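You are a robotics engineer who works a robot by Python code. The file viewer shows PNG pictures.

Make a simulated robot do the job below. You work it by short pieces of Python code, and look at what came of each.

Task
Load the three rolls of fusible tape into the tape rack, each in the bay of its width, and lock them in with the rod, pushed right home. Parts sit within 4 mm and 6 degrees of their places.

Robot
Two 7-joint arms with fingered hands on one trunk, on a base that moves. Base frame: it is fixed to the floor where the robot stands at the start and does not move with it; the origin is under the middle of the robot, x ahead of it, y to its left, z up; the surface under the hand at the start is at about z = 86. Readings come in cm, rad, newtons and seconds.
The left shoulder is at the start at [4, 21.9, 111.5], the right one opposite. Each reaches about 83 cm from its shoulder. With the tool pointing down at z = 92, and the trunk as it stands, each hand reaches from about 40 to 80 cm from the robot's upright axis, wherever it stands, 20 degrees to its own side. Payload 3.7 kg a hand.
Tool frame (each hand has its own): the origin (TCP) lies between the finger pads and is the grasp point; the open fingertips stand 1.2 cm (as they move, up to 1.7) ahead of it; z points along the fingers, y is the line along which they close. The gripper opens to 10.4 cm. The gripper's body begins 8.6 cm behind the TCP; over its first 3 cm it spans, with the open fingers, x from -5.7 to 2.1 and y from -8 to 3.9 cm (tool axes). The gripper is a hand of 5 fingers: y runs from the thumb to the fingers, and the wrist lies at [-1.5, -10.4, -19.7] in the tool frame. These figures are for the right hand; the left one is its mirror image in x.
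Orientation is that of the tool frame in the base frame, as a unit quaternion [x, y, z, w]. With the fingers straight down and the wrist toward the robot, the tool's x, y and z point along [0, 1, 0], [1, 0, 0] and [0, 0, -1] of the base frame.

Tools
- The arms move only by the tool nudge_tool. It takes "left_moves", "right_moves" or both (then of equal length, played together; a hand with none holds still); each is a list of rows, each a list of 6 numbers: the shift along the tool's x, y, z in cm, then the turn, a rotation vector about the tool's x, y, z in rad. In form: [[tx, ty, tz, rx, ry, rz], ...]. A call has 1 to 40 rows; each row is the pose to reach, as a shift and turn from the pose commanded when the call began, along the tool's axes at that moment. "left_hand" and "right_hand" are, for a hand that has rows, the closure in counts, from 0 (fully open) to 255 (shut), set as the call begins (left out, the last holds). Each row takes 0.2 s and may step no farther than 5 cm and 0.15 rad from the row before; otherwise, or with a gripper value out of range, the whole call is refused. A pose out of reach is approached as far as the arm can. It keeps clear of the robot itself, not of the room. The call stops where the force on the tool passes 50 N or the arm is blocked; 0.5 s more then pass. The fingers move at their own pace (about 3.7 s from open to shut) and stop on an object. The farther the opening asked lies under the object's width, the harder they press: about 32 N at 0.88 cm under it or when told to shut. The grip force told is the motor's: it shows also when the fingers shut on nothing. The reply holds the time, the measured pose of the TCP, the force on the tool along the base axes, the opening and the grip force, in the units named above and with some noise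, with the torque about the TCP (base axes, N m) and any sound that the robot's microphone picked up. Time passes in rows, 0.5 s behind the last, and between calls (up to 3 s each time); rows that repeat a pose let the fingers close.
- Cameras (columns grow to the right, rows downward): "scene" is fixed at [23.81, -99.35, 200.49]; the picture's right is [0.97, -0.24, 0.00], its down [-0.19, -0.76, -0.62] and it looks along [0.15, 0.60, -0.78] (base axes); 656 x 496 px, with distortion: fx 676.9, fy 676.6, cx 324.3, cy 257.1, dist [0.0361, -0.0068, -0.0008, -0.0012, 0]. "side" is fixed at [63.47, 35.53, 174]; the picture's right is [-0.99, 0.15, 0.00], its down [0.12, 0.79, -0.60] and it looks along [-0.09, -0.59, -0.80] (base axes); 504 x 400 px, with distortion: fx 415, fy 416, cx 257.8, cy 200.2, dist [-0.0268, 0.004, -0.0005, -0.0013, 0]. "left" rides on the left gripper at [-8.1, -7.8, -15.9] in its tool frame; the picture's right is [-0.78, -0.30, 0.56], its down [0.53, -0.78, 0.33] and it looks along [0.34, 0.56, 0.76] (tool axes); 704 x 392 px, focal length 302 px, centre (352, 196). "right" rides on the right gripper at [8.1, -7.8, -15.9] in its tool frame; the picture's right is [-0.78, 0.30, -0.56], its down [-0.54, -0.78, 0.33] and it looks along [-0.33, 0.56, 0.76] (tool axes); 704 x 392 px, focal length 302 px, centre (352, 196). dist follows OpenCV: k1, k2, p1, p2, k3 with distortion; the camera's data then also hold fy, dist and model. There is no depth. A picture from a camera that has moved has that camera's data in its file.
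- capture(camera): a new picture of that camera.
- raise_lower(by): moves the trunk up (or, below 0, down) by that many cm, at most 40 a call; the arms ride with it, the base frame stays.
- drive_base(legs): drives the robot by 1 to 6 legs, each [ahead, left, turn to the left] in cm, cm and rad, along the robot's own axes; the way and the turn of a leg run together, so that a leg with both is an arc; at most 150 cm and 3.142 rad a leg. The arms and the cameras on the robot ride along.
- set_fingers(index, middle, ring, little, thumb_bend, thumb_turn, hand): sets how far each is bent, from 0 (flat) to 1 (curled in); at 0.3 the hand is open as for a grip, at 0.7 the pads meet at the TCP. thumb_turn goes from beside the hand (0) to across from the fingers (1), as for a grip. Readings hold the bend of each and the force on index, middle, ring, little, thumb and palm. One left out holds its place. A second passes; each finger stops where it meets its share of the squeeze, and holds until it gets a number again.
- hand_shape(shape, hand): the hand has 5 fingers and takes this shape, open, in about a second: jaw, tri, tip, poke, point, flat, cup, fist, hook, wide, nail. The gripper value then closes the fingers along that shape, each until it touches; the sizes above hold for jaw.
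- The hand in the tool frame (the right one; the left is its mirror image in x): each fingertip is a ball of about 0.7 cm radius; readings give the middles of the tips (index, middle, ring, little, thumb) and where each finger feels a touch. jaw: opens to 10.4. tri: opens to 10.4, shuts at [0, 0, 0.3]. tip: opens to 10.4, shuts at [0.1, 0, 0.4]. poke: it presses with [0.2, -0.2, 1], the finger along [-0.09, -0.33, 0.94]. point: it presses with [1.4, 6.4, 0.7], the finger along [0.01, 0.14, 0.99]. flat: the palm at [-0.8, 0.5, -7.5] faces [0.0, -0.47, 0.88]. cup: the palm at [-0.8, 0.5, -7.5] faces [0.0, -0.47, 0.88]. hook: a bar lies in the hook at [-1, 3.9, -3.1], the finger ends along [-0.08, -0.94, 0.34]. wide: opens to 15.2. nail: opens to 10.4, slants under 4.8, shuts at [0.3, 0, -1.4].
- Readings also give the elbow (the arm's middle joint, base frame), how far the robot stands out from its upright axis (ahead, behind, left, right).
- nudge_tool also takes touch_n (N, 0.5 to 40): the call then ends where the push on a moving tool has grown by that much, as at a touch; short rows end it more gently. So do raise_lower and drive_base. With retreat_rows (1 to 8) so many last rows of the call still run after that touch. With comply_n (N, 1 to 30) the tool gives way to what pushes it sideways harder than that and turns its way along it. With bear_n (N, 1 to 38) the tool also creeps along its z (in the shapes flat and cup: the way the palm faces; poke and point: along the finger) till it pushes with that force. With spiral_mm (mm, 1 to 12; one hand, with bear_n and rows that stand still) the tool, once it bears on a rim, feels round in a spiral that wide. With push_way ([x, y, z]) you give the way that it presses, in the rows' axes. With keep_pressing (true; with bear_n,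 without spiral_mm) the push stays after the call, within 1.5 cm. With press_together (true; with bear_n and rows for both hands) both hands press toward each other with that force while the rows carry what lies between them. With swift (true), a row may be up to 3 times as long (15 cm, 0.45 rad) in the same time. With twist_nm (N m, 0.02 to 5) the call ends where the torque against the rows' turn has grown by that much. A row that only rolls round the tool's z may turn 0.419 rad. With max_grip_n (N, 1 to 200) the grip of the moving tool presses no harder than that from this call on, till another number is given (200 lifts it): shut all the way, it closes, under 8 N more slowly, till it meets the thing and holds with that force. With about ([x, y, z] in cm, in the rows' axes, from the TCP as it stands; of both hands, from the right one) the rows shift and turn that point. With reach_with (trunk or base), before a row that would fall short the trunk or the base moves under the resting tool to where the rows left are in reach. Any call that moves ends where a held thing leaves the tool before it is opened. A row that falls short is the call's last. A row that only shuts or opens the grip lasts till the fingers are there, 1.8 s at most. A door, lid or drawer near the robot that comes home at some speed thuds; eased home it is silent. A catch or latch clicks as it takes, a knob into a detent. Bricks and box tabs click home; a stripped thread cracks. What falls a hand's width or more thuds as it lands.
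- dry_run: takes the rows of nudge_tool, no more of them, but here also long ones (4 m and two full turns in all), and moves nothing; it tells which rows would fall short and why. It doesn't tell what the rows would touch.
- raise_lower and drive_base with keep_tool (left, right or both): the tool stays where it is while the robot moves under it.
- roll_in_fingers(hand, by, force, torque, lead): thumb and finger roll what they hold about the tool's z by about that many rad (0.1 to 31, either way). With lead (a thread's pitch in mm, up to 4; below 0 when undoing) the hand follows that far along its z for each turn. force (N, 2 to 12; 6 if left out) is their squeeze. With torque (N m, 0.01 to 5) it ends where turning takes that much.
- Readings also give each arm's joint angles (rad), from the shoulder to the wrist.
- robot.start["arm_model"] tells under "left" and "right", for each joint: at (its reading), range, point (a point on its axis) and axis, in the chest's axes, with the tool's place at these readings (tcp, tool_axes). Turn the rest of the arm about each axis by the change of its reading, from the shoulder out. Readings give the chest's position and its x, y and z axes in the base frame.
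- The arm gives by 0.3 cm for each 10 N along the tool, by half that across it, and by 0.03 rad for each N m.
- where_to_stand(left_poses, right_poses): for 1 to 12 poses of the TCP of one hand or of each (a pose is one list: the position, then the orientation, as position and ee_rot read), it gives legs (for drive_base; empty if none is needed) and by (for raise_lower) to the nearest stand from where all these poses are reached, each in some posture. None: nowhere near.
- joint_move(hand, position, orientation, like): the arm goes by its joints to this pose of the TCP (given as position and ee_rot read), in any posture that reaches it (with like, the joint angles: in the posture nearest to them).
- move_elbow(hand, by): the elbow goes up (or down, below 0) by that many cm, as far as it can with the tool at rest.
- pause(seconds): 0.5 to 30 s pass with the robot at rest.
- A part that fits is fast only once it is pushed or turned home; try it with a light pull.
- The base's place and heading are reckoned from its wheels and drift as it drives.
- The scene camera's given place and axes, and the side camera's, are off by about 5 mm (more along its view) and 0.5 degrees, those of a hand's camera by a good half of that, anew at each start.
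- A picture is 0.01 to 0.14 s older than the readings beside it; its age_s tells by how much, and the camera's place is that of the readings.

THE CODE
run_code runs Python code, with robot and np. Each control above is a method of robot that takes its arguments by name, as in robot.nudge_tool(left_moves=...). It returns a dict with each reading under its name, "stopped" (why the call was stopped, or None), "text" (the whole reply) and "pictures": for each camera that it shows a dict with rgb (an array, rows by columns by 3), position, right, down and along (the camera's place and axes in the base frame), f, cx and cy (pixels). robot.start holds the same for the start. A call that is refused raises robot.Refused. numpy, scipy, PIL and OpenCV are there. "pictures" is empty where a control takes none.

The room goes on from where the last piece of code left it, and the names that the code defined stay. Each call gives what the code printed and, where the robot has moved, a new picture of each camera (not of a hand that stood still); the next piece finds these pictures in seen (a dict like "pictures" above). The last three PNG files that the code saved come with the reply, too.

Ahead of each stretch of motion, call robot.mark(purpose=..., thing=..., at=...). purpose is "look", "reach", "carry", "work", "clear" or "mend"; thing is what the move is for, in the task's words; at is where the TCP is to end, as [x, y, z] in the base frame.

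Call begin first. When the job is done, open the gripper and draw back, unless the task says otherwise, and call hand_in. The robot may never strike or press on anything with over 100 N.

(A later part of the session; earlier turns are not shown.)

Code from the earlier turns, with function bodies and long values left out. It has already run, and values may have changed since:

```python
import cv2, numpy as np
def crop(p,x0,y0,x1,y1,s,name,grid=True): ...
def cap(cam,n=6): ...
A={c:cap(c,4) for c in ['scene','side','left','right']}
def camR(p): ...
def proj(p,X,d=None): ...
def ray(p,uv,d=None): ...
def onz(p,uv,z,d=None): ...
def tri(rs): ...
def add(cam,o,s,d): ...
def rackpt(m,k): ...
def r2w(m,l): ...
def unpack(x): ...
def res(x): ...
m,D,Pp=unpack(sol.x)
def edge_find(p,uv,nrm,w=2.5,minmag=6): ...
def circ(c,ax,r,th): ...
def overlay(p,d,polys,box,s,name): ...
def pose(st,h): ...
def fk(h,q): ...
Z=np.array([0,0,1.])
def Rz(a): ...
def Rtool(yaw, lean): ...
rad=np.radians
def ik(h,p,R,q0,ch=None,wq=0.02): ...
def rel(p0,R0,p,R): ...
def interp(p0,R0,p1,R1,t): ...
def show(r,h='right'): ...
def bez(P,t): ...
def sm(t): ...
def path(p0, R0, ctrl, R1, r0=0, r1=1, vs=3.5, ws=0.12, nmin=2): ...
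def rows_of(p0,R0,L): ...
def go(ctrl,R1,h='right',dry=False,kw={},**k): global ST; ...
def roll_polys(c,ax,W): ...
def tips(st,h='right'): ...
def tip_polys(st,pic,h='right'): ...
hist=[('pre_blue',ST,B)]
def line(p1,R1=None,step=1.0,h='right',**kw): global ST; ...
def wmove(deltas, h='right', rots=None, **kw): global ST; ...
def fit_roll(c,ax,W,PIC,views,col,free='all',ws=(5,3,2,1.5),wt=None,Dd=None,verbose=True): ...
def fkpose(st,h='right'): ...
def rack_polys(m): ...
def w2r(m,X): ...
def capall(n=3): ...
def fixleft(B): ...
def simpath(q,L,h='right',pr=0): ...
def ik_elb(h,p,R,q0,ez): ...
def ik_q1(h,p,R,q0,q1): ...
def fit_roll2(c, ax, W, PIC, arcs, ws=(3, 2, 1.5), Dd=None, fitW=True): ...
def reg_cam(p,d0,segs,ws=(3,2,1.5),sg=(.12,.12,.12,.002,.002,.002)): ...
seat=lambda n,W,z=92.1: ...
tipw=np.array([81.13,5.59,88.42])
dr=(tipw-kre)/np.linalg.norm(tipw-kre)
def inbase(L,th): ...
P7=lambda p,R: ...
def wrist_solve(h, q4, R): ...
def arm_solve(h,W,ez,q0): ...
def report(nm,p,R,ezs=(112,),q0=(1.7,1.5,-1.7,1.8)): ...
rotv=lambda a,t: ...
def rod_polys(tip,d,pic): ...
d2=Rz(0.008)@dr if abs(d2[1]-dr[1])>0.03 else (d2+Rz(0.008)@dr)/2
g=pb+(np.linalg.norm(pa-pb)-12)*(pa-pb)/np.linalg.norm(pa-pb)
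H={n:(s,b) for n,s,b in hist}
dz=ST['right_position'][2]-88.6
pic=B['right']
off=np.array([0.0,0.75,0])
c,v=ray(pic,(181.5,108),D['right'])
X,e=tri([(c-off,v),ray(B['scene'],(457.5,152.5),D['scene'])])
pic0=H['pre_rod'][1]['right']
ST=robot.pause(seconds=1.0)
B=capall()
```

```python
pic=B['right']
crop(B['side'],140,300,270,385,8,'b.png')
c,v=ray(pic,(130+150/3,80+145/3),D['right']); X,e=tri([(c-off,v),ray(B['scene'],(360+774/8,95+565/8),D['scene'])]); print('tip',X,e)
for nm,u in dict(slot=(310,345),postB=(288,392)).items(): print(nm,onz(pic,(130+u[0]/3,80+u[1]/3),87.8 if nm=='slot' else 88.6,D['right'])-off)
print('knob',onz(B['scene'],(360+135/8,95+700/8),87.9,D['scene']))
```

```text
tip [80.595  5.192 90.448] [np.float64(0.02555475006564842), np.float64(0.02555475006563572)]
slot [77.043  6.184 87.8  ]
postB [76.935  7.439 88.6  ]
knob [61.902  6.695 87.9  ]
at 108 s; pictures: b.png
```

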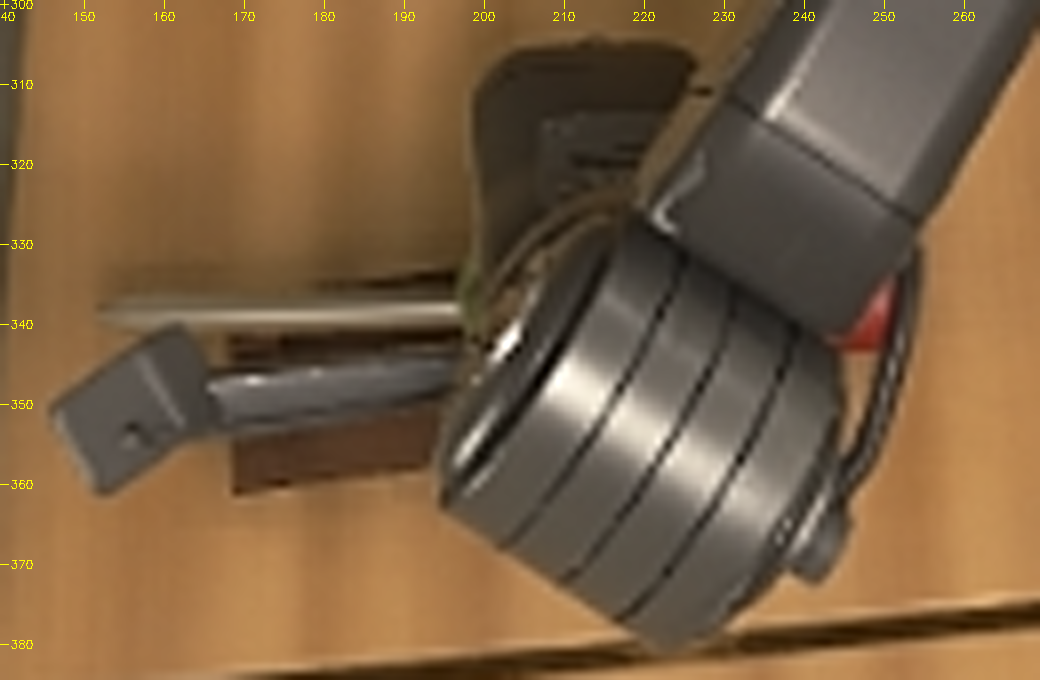

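```python
wmove([[0,0.15,0],[0,0.27,0]])
B=capall(); pic=B['right']
crop(B['right'],130,80,460,340,3,'a.png')
overlay(B['scene'],D['scene'],rod_polys(tipw,dr,B['scene']),(360,95,470,205),8,'b.png')
wmove([[0,0,0]]*2,right_hand=128)
B=capall(); hist.append(('rod_back',ST,B))
crop(B['right'],130,80,460,340,3,'c.png');
```

```text
stopped: None t 108.4
  right_position [69.18, 7.38, 88.09]
  right_ee_rot [0.997, -0.03, 0.052, -0.041]
  right_wrist_force [-0.3, -0.2, -0.2]
  right_moment [-0.03, -0.01, 0.04]
  right_gripper_width 0.89
  right_finger_force 0.0
  right_shape tri
  right_bend [0.68, 0.71, 1.0, 1.0, 0.66, 1.0]
  right_finger forces [0.0, 0.6, 0.0, 0.0, 0.3, 0.0]
  right_fingertips [[0.58, 0.93, 0.4], [-1.04, 0.73, 0.08], [-2.49, -0.39, -6.53], [-3.78, -0.61, -7.01], [-0.06, -0.65, 0.08]]
  right_touch [None, [-1.01, 0.4, -0.44], None, None, [0.03, -0.26, -0.57]]
  right_joint angles [1.653, 0.351, -2.014, 0.654, -1.59, 1.789, -0.604]
  right_elbow [46.39, -4.82, 112.99]
  right joints allow a turn about the tool's z of [0.175, -2.443]
  trunk travel left (down, up) [-35.2, 11.9]
  robot x, y, heading [-0.16, -0.42, 0.63]
  chest position [0.21, 0.14, 111.37]
stopped: None t 109.6
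  right_position [69.17, 7.39, 88.11]
  right_ee_rot [0.997, -0.029, 0.053, -0.041]
  right_wrist_force [0.5, -0.1, -0.4]
  right_mean force [-0.01, -0.05, -0.05]
  right_moment [-0.01, -0.04, 0.0]
  right_gripper_width 5.15
  right_finger_force 0.0
  right_shape tri
  right_bend [0.5, 0.5, 0.95, 0.97, 0.51, 1.0]
  right_finger forces [0.0, 0.0, 0.0, 0.0, 0.0, 0.1]
  right_fingertips [[0.92, 3.31, 0.38], [-0.99, 3.26, 0.36], [-2.49, -0.72, -5.57], [-3.67, -0.8, -6.29], [0.0, -3.39, 0.3]]
  right_joint angles [1.653, 0.351, -2.016, 0.653, -1.59, 1.789, -0.604]
  right_elbow [46.39, -4.82, 112.99]
  right joints allow a turn about the tool's z of [0.175, -2.443]
  trunk travel left (down, up) [-35.2, 11.9]
  robot x, y, heading [-0.16, -0.42, 0.63]
  chest position [0.19, 0.15, 111.37]
at 110 s; pictures: scene, right, side, a.png, b.png, c.png
```

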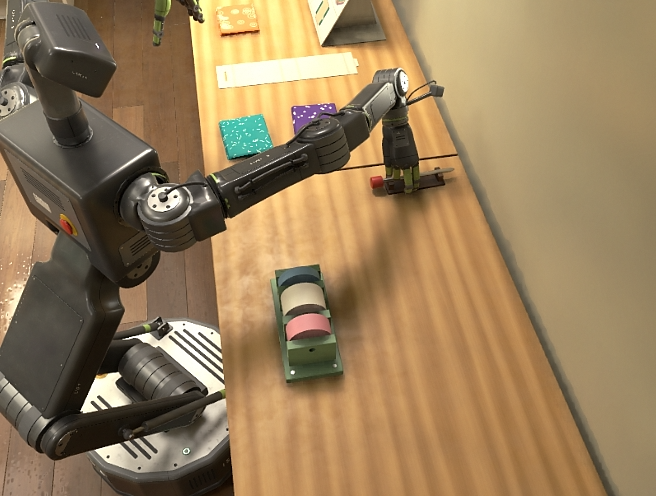

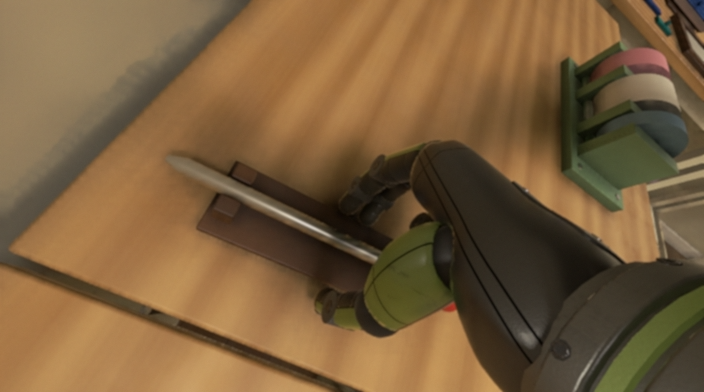

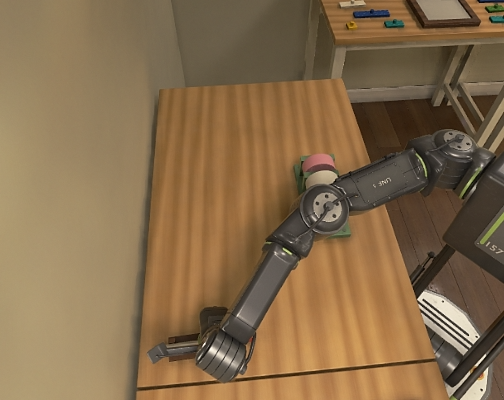

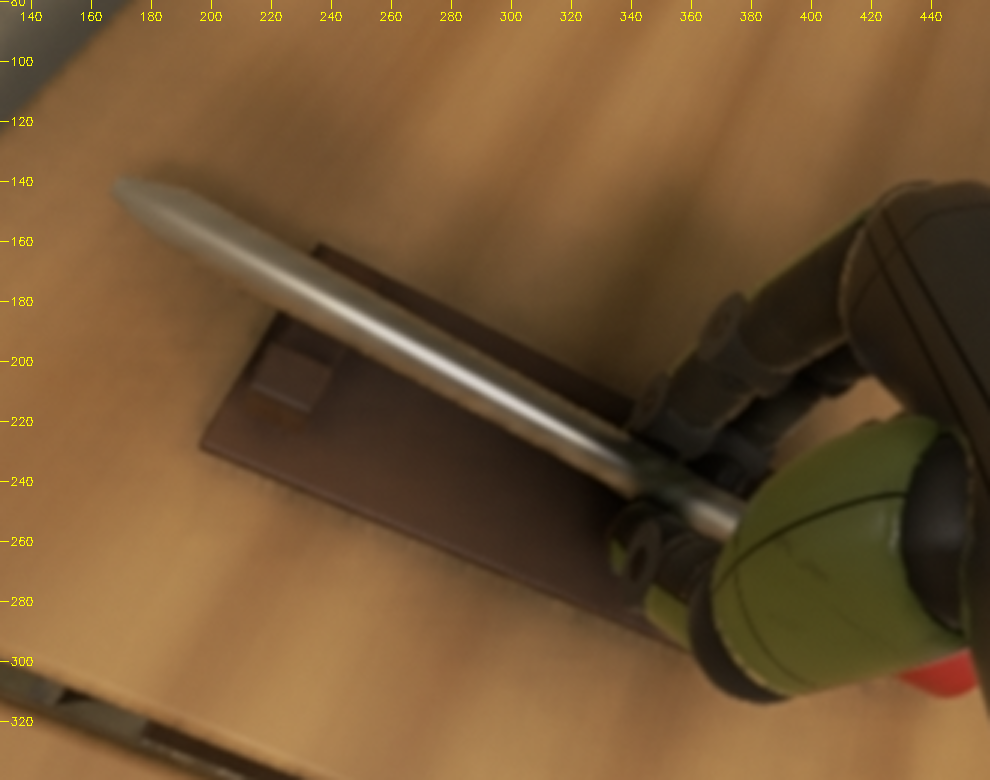

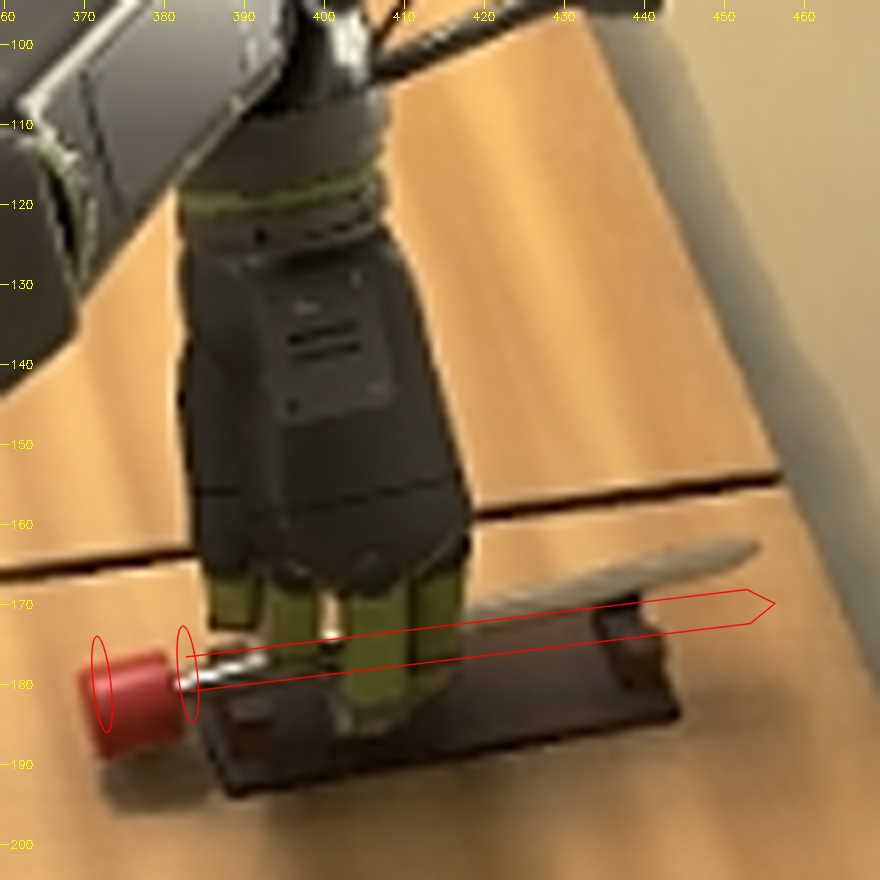

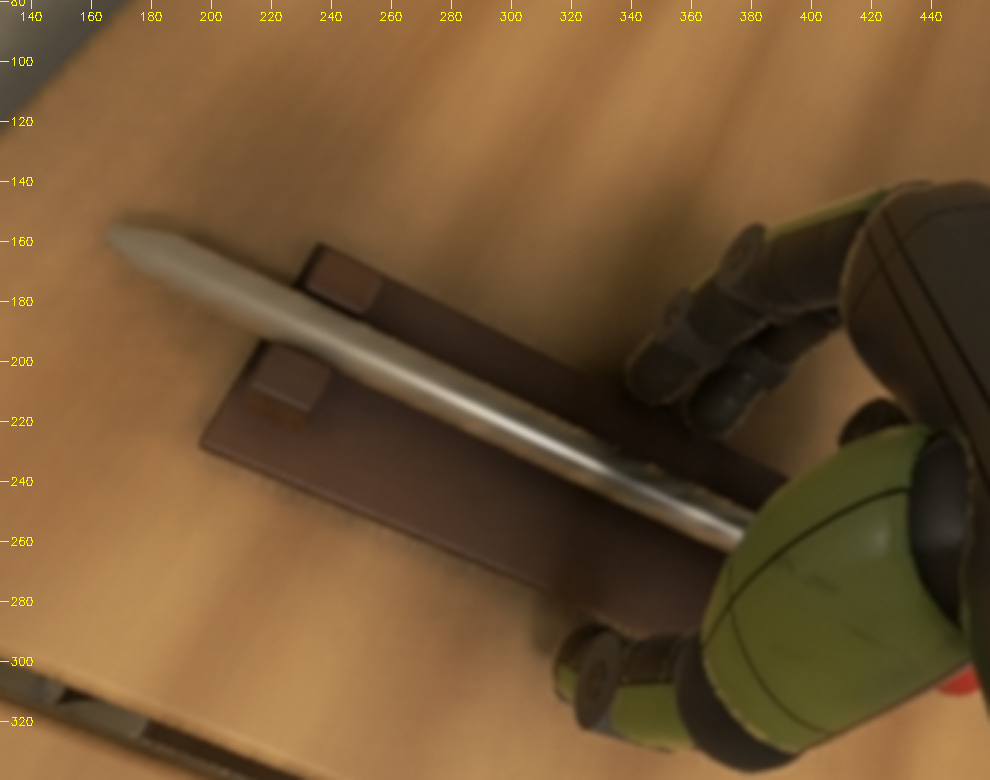

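```python
pic=B['right']
def redblob(p,box):
    x0,y0,x1,y1=box; im=cv2.resize(p['rgb'][y0:y1,x0:x1],None,fx=8,fy=8,interpolation=cv2.INTER_CUBIC).astype(float)
    mk=((im[...,0]>1.65*im[...,1])&(im[...,0]>75)&(im[...,2]>0.55*im[...,1])).astype(np.uint8)
    cs,_=cv2.findContours(mk,cv2.RETR_EXTERNAL,cv2.CHAIN_APPROX_NONE); c=cv2.convexHull(max(cs,key=cv2.contourArea)); M=cv2.moments(c)
    return np.array([x0+(M['m10']/M['m00']+.5)/8,y0+(M['m01']/M['m00']+.5)/8]),np.array(cv2.minAreaRect(c)[1])/8
k0=redblob(A['scene'],(362,165,390,195)); k1=redblob(B['scene'],(362,165,390,195)); print(k0,k1,redblob(A['side'],(230,322,258,352)))
K0=onz(A['scene'],k0[0],88.35,D['scene']); K1=onz(B['scene'],k1[0],88.35,D['scene']); print(K0,K1)
pa=onz(pic,(130+108/3,80+233/3),88.35,D['right']); pb=onz(pic,(130+720/3,80+522/3),88.35,D['right']); d3=(pa-pb)/np.linalg.norm(pa-pb); print(pa,pb,d3,'knob',pa-18.95*d3)
crop(B['scene'],360,155,470,205,9,'a.png'); crop(A['side'],225,320,260,355,24,'b.png'); crop(A['left'],340,192,380,230,22,'c.png');
```

```text
(array([378.383, 180.808]), array([12.752, 13.285])) (array([376.852, 182.346]), array([12.29 , 13.723])) (array([243.217, 338.065]), array([14.909, 14.371]))
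[62.245  6.718 88.35 ] [61.758  6.32  88.35 ]
[80.789  7.203 88.35 ] [67.823  7.127 88.35 ] [1.    0.006 0.   ] knob [61.839  7.092 88.35 ]
at 110 s; pictures: a.png, b.png, c.png
```

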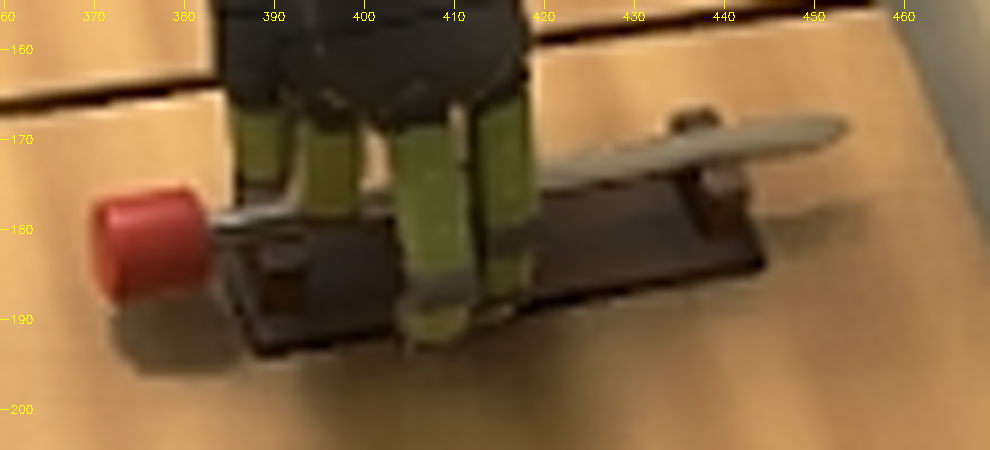

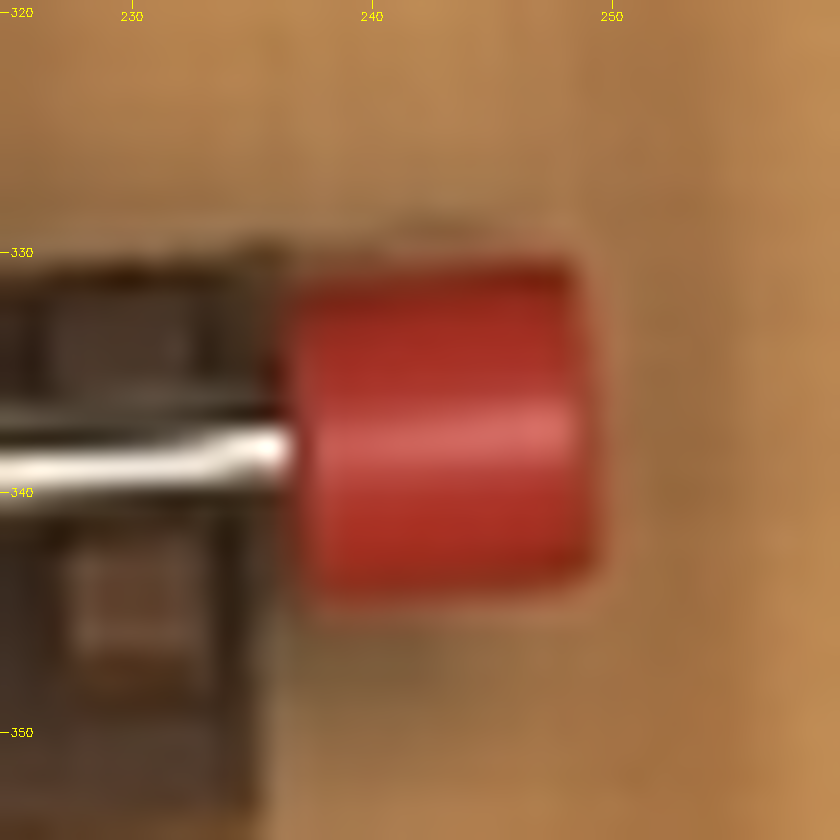

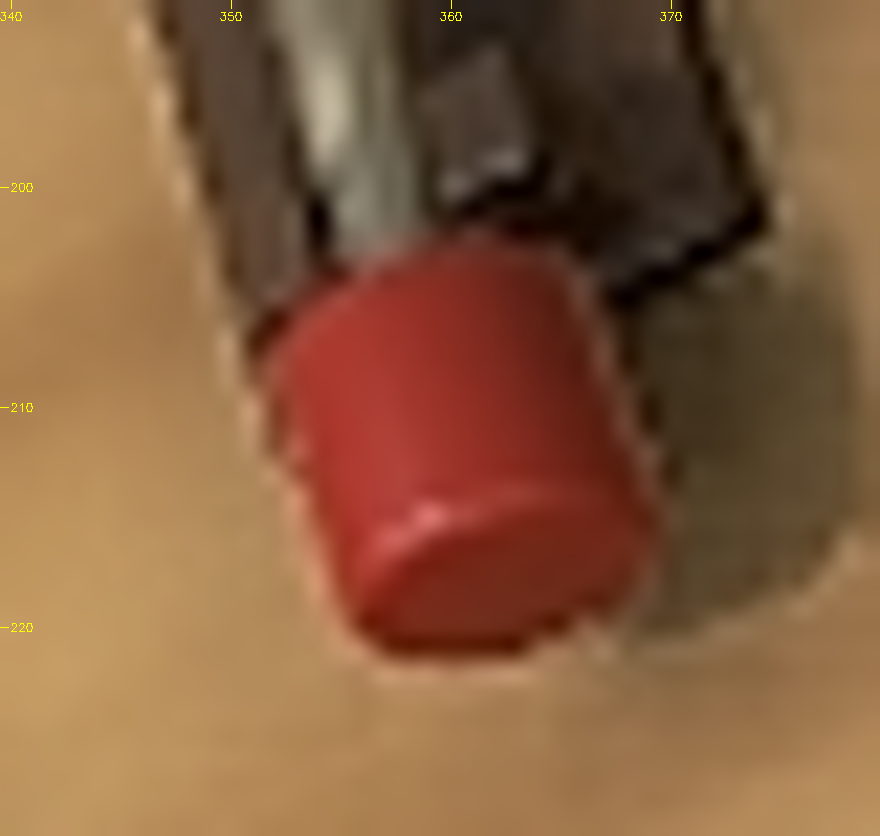

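```python
K=np.array([61.84,7.13,88.35]); d3=np.array([1,0.003,0.]); yr3=0.003
Rg=rotv(d3,rad(7))@Rtool(yr3-np.pi/2,-rad(12)); g=K-0.42*Rg[:,2]
robot.mark(purpose='reach',thing='rod (its knob)',at=[float(x) for x in g])
p0,R0=pose(ST,'right')
L=go([p0+[-3,0,1.0],g],Rg,vs=1.4,kw=dict(touch_n=3,right_hand=138))
B=capall(); hist.append(('pre_knob',ST,B))
overlay(B['right'],D['right'],rod_polys(K+18.93*d3,d3,B['right'])+tip_polys(ST,B['right']),(280,170,420,330),6,'a.png')
overlay(B['scene'],D['scene'],[],(340,125,470,215),8,'b.png')
overlay(B['right'],D['right'],rod_polys(K+18.93*d3,d3,B['right']),(0,60,420,330),2,'c.png');
```

```text
8 rows; every row is in reach
stopped: None t 113.3
  right_position [61.81, 7.09, 89.06]
  right_ee_rot [0.993, -0.008, 0.104, -0.059]
  right_wrist_force [-0.7, 0.6, -0.2]
  right_moment [0.02, -0.04, 0.02]
  right_gripper_width 4.76
  right_finger_force 0.0
  right_shape tri
  right_bend [0.52, 0.52, 0.95, 0.96, 0.52, 1.0]
  right_finger forces [0.0, 0.0, 0.0, 0.0, 0.0, 0.0]
  right_fingertips [[0.95, 3.09, 0.44], [-0.95, 3.07, 0.46], [-2.53, -0.67, -5.57], [-3.58, -0.81, -6.18], [0.05, -3.18, 0.33]]
  right_joint angles [1.777, 0.572, -2.002, 1.342, -1.614, 1.785, -0.152]
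  right_elbow [47.28, -11.69, 116.73]
  right joints allow a turn about the tool's z of [3.316, -2.618]
  trunk travel left (down, up) [-35.2, 11.9]
  robot x, y, heading [-0.17, -0.42, 0.63]
  chest position [0.17, 0.12, 111.37]
err [0.057 0.01  0.302] [-0.178  0.054 -0.374]
at 113 s; pictures: scene, right, side, a.png, b.png, c.png
```

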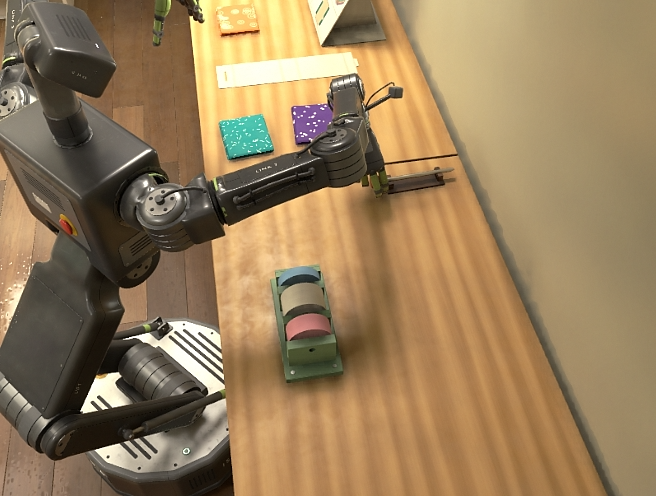

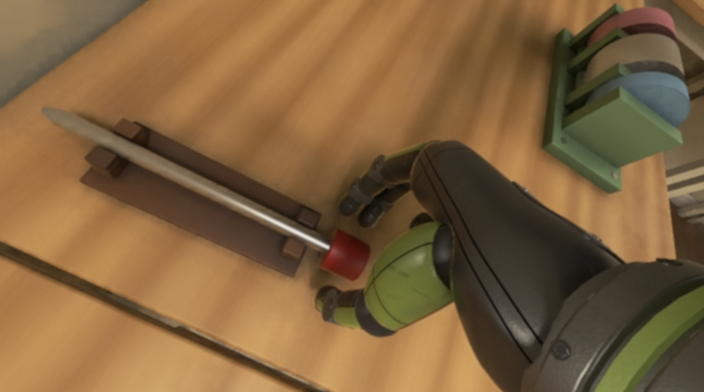

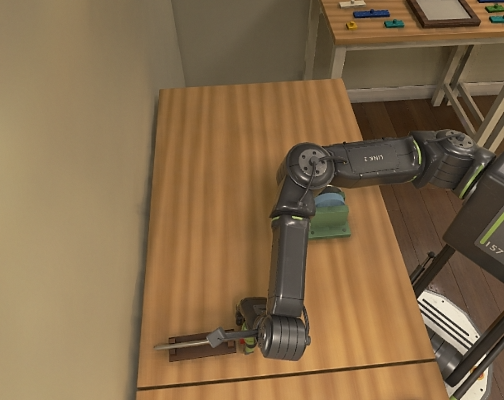

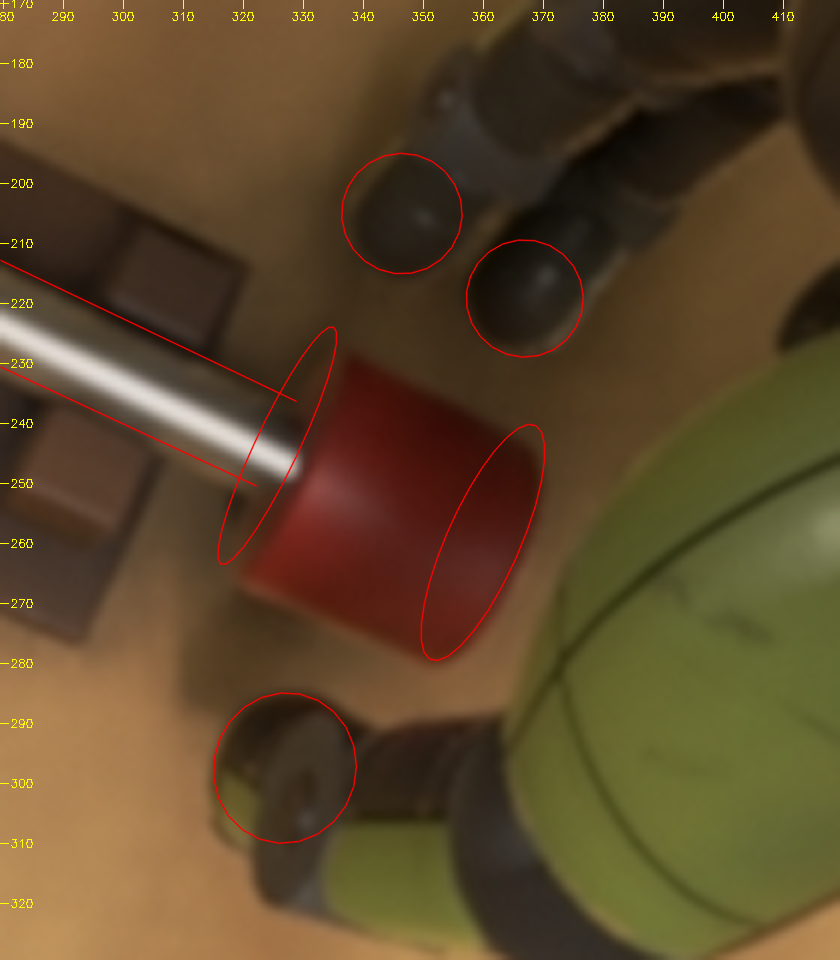

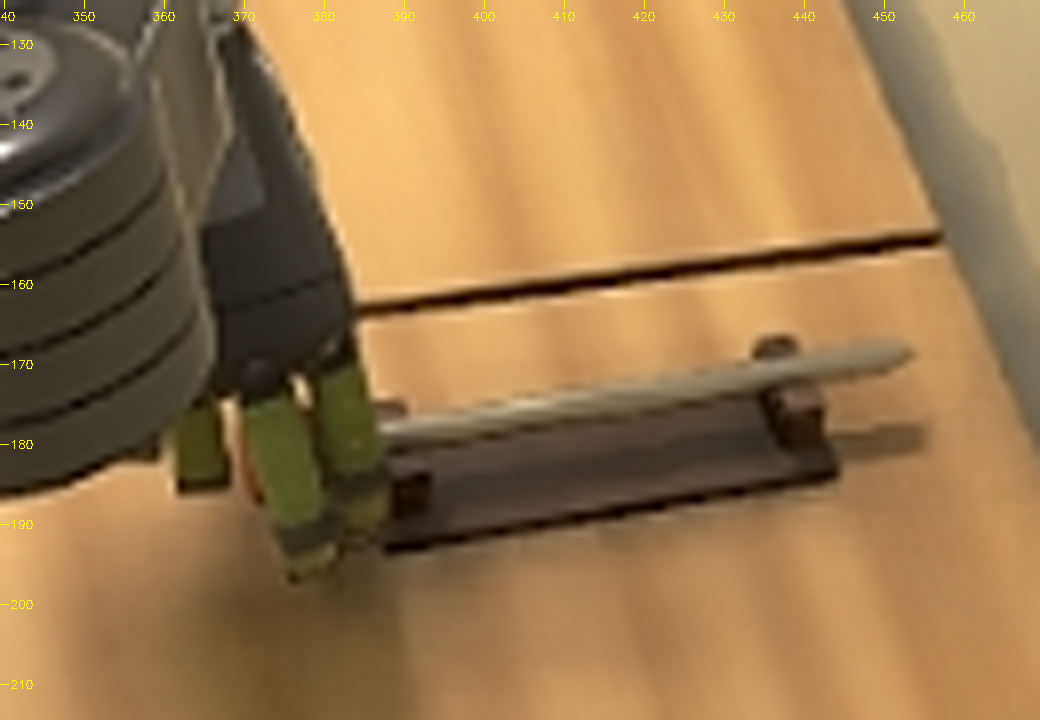

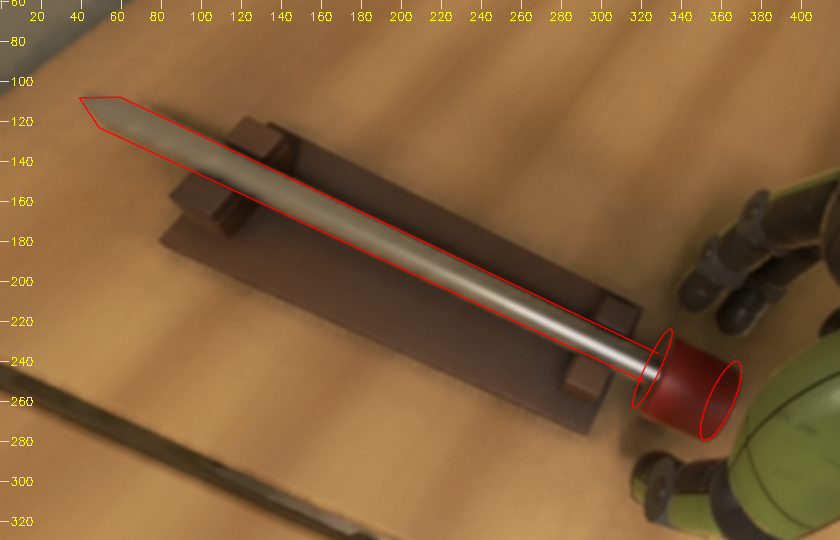

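```python
for q,z in (([1.662,0.36,-2.016,0.667,-1.59,1.794,-0.604],88.42),([1.653,0.351,-2.016,0.653,-1.59,1.789,-0.604],88.1),([1.723,0.367,-2.014,0.686,-1.581,1.845,-0.614],91.74),(ST['right_joint angles'],89.06)):
    print(fk('right',q)[0][2]+111.37-z)
wmove([[-.1,0,-.1],[-.18,0,-.2]],right_hand=168)
wmove([[0,0,0]]*3,right_hand=255,max_grip_n=15)
B=capall()
overlay(B['right'],D['right'],tip_polys(ST,B['right']),(280,170,420,330),6,'a.png')
overlay(B['scene'],D['scene'],[],(340,125,470,215),8,'b.png')
overlay(B['right'],D['right'],rod_polys(K+18.8*d3,d3,B['right']),(0,60,420,330),2,'c.png');
```

```text
0.19438568742508266
0.14342855961041323
0.2671176044216139
0.042866350696954214
stopped: None t 114.1
  right_position [61.71, 7.21, 88.48]
  right_ee_rot [0.993, -0.008, 0.104, -0.059]
  right_wrist_force [0.6, 0.9, -0.7]
  right_moment [0.0, 0.03, -0.02]
  right_gripper_width 3.83
  right_finger_force 0.1
  right_shape tri
  right_bend [0.56, 0.56, 0.95, 0.96, 0.55, 1.0]
  right_finger forces [0.0, 0.1, 0.0, 0.0, 0.1, 0.0]
  right_fingertips [[0.82, 2.48, 0.37], [-0.84, 2.52, 0.36], [-2.52, -0.68, -5.66], [-3.58, -0.81, -6.18], [-0.05, -2.49, 0.19]]
  right_joint angles [1.772, 0.571, -2.002, 1.349, -1.616, 1.782, -0.141]
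  right_elbow [47.53, -12.21, 116.28]
  right joints allow a turn about the tool's z of [3.316, -2.618]
  trunk travel left (down, up) [-35.2, 11.9]
  robot x, y, heading [-0.16, -0.42, 0.63]
  chest position [0.17, 0.11, 111.37]
stopped: None t 115.8
  right_position [61.72, 7.2, 88.47]
  right_ee_rot [0.993, -0.008, 0.104, -0.059]
  right_wrist_force [0.0, 0.3, 0.7]
  right_mean force [0.05, -0.18, 0.04]
  right_moment [0.0, -0.03, -0.01]
  right_gripper_width 2.34
  right_finger_force 14.9
  right_shape tri
  right_bend [0.61, 0.62, 1.0, 1.0, 0.61, 1.0]
  right_finger forces [7.2, 6.0, 0.0, 0.0, 13.2, 0.1]
  right_fingertips [[0.9, 1.82, 0.43], [-0.85, 1.79, 0.3], [-2.48, -0.74, -6.27], [-3.59, -0.68, -6.91], [-0.02, -1.87, 0.3]]
  right_touch [[0.89, 1.41, 0.36], [-0.85, 1.25, 0.32], None, None, [0.03, -1.42, 0.24]]
  right_joint angles [1.772, 0.571, -2.002, 1.349, -1.616, 1.782, -0.141]
  right_elbow [47.53, -12.21, 116.28]
  right joints allow a turn about the tool's z of [3.316, -2.618]
  trunk travel left (down, up) [-35.2, 11.9]
  robot x, y, heading [-0.16, -0.42, 0.63]
  chest position [0.18, 0.12, 111.37]
at 116 s; pictures: scene, right, side, a.png, b.png, c.png
```

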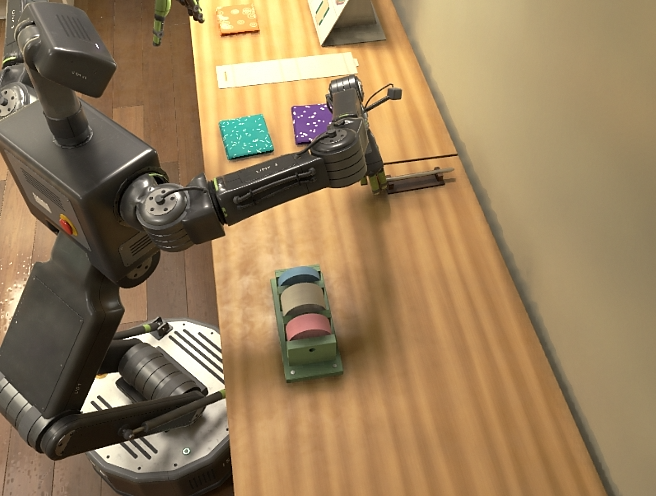

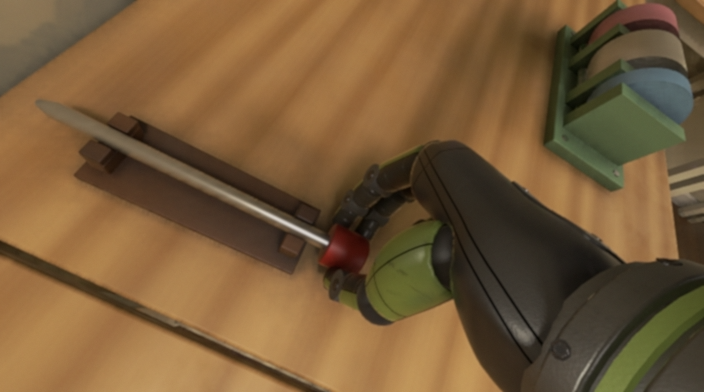

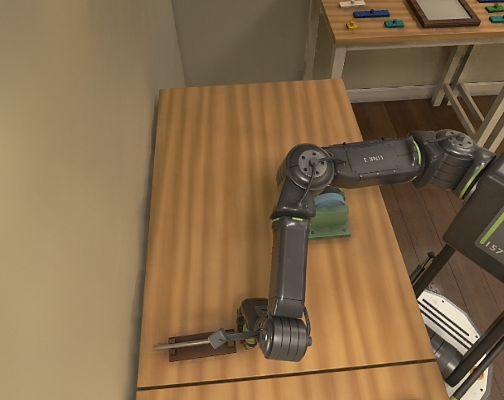

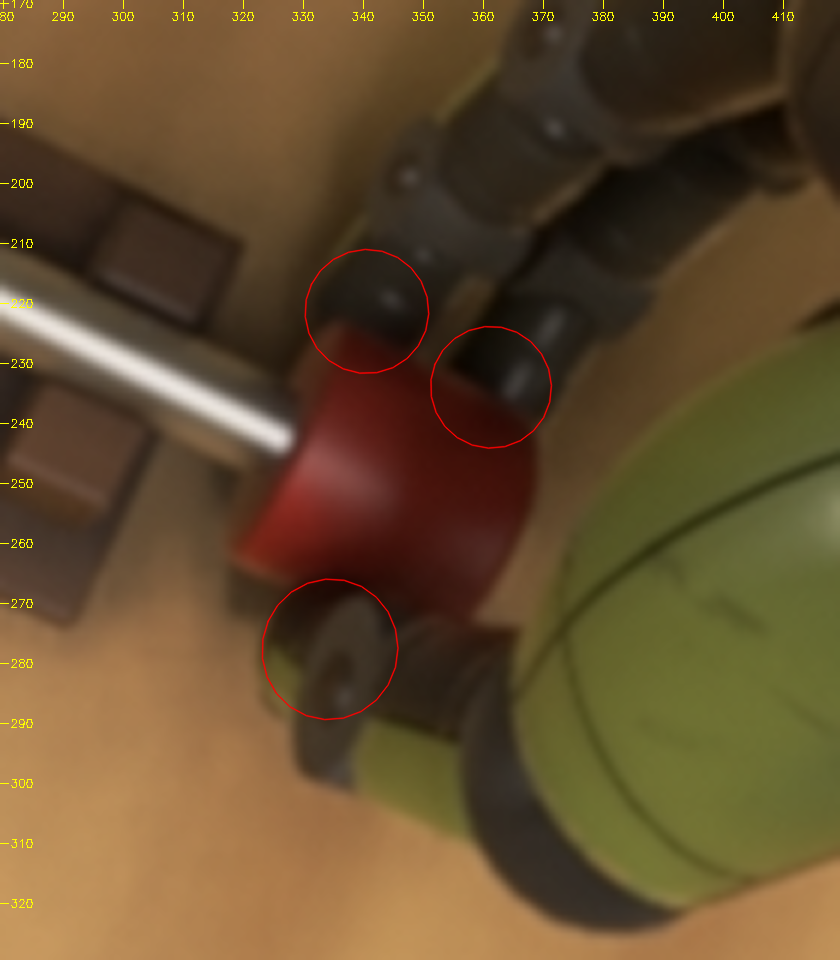

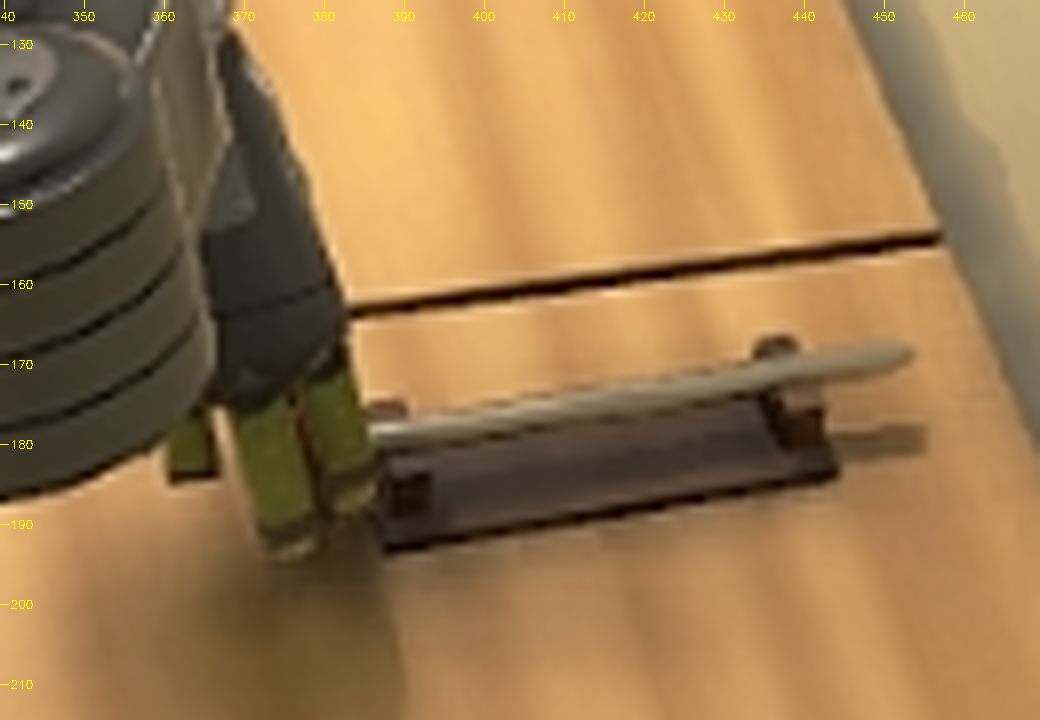

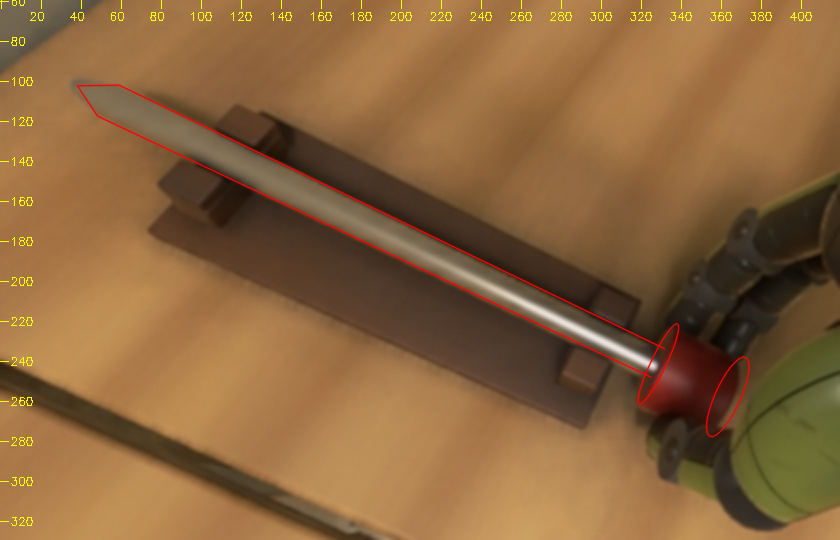

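```python
Bprev=B
robot.mark(purpose='carry',thing='rod',at=[float(x) for x in r2w(m,[0,-20.5,92.3])])
wmove([[0,0,z] for z in (0.3,0.9,1.7,2.5,3.3,4.0)])
B=capall(); hist.append(('rod_up',ST,B))
overlay(B['right'],D['right'],rod_polys(K+18.9*d3+4*Z,d3,B['right']),(0,60,420,330),2,'c.png')
overlay(B['scene'],D['scene'],rod_polys(K-off+18.9*d3+4*Z,d3,B['scene']),(340,125,470,215),8,'b.png');
```

```text
stopped: None t 117.4
  right_position [61.48, 6.93, 92.54]
  right_ee_rot [0.992, -0.008, 0.106, -0.063]
  right_wrist_force [-0.6, -0.3, -0.7]
  right_moment [-0.02, 0.03, 0.0]
  right_gripper_width 2.28
  right_finger_force 15.4
  right_shape tri
  right_bend [0.62, 0.63, 1.0, 1.0, 0.61, 1.0]
  right_finger forces [6.3, 6.3, 0.0, 0.1, 12.5, 0.0]
  right_fingertips [[0.9, 1.82, 0.43], [-0.85, 1.79, 0.3], [-2.47, -0.37, -6.65], [-3.68, -0.66, -7.06], [-0.02, -1.87, 0.3]]
  right_touch [[0.93, 1.35, 0.35], [-0.88, 1.34, 0.21], None, None, [0.0, -1.47, 0.35]]
  right_joint angles [1.84, 0.588, -1.976, 1.372, -1.592, 1.845, -0.157]
  right_elbow [47.04, -12.67, 117.78]
  right joints allow a turn about the tool's z of [3.316, -2.618]
  trunk travel left (down, up) [-35.2, 11.9]
  robot x, y, heading [-0.17, -0.42, 0.63]
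  chest position [0.18, 0.11, 111.37]
at 117 s; pictures: scene, right, side, c.png, b.png
```

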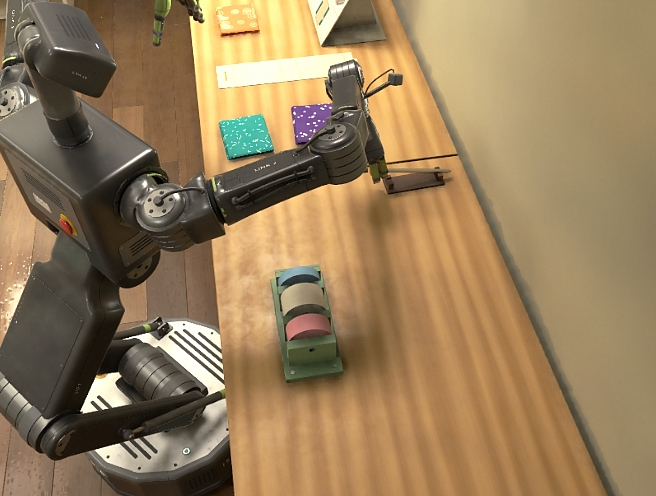

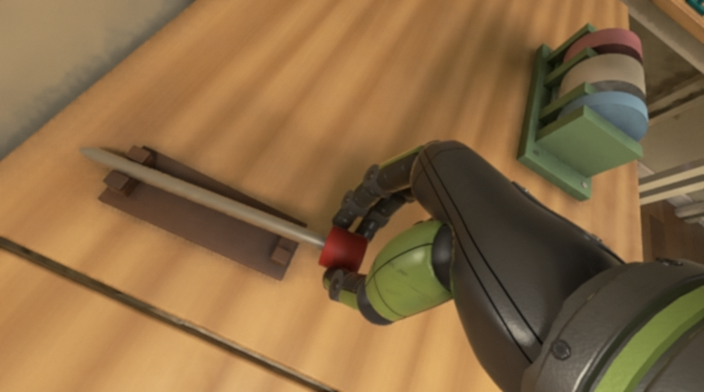

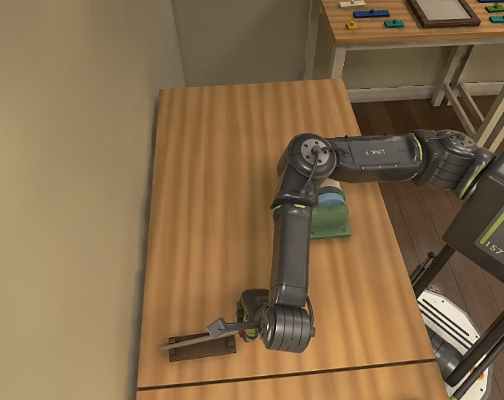

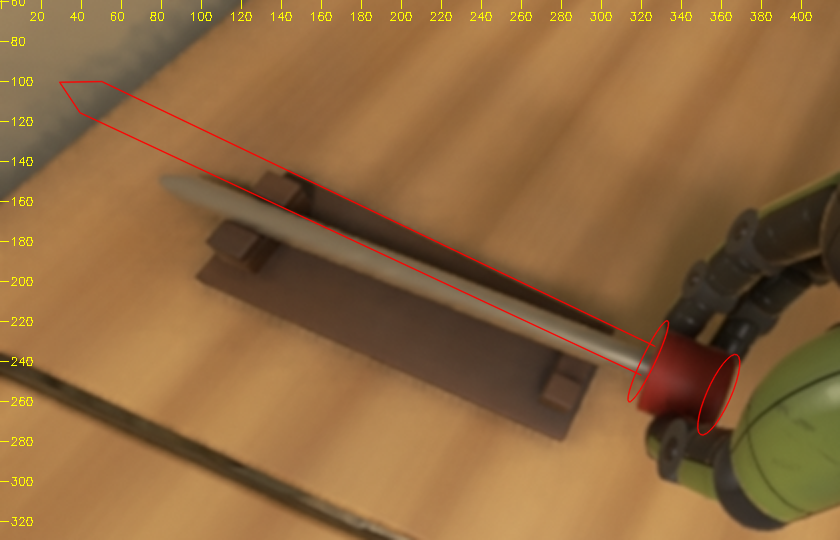

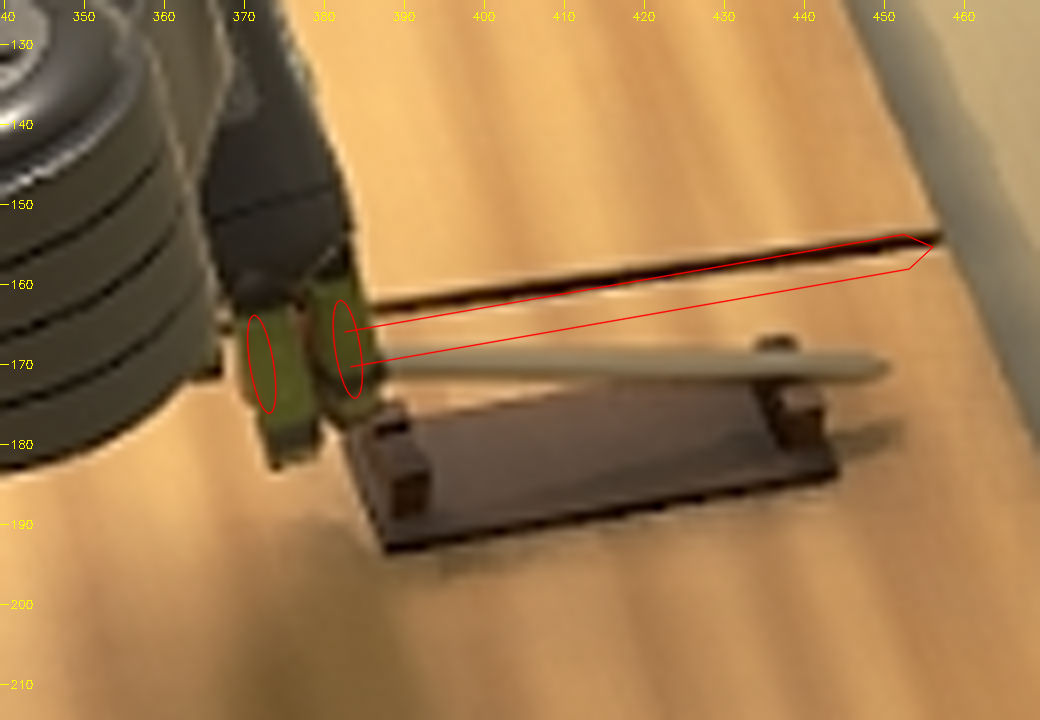

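```python
Fs=[];Ms=[]
for i in range(5):
    ST=robot.pause(seconds=0.5); Fs.append(ST['right_mean force']); Ms.append(ST['right_moment'])
print(np.array(Fs),np.array(Ms),np.mean(Fs,0),np.mean(Ms,0)); show(ST)
B=capall()
overlay(B['right'],D['right'],tip_polys(ST,B['right']),(280,170,420,330),6,'a.png');
```

```text
[[-0.11 -0.18 -0.69]
 [ 0.08 -0.2  -1.52]
 [ 0.13 -0.42 -1.16]
 [-0.05 -0.32 -0.71]
 [-0.5  -0.12 -1.19]] [[-0.02  0.05 -0.01]
 [-0.01  0.04 -0.02]
 [-0.02  0.06 -0.02]
 [ 0.    0.07  0.  ]
 [ 0.02  0.04 -0.01]] [-0.09  -0.248 -1.054] [-0.006  0.052 -0.012]
stopped: None t 120.0
  right_position [61.5, 6.94, 92.54]
  right_ee_rot [0.992, -0.008, 0.106, -0.063]
  right_wrist_force [-0.9, -0.3, -0.9]
  right_mean force [-0.5, -0.12, -1.19]
  right_moment [0.02, 0.04, -0.01]
  right_gripper_width 2.18
  right_finger_force 14.5
  right_shape tri
  right_bend [0.61, 0.62, 1.0, 1.0, 0.61, 1.0]
  right_finger forces [6.6, 5.8, 0.1, 0.0, 12.1, 0.1]
  right_fingertips [[0.9, 1.82, 0.43], [-0.91, 1.83, 0.41], [-2.47, -0.37, -6.65], [-3.68, -0.66, -7.06], [-0.02, -1.87, 0.3]]
  right_touch [[0.9, 1.42, 0.46], [-0.89, 1.35, 0.23], None, None, [-0.05, -1.36, 0.41]]
  right_joint angles [1.84, 0.588, -1.976, 1.372, -1.592, 1.845, -0.157]
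  right_elbow [47.04, -12.67, 117.78]
  trunk travel left (down, up) [-35.2, 11.9]
  robot x, y, heading [-0.17, -0.42, 0.63]
  chest position [0.19, 0.11, 111.37]
at 120 s; pictures: scene, side, a.png
```

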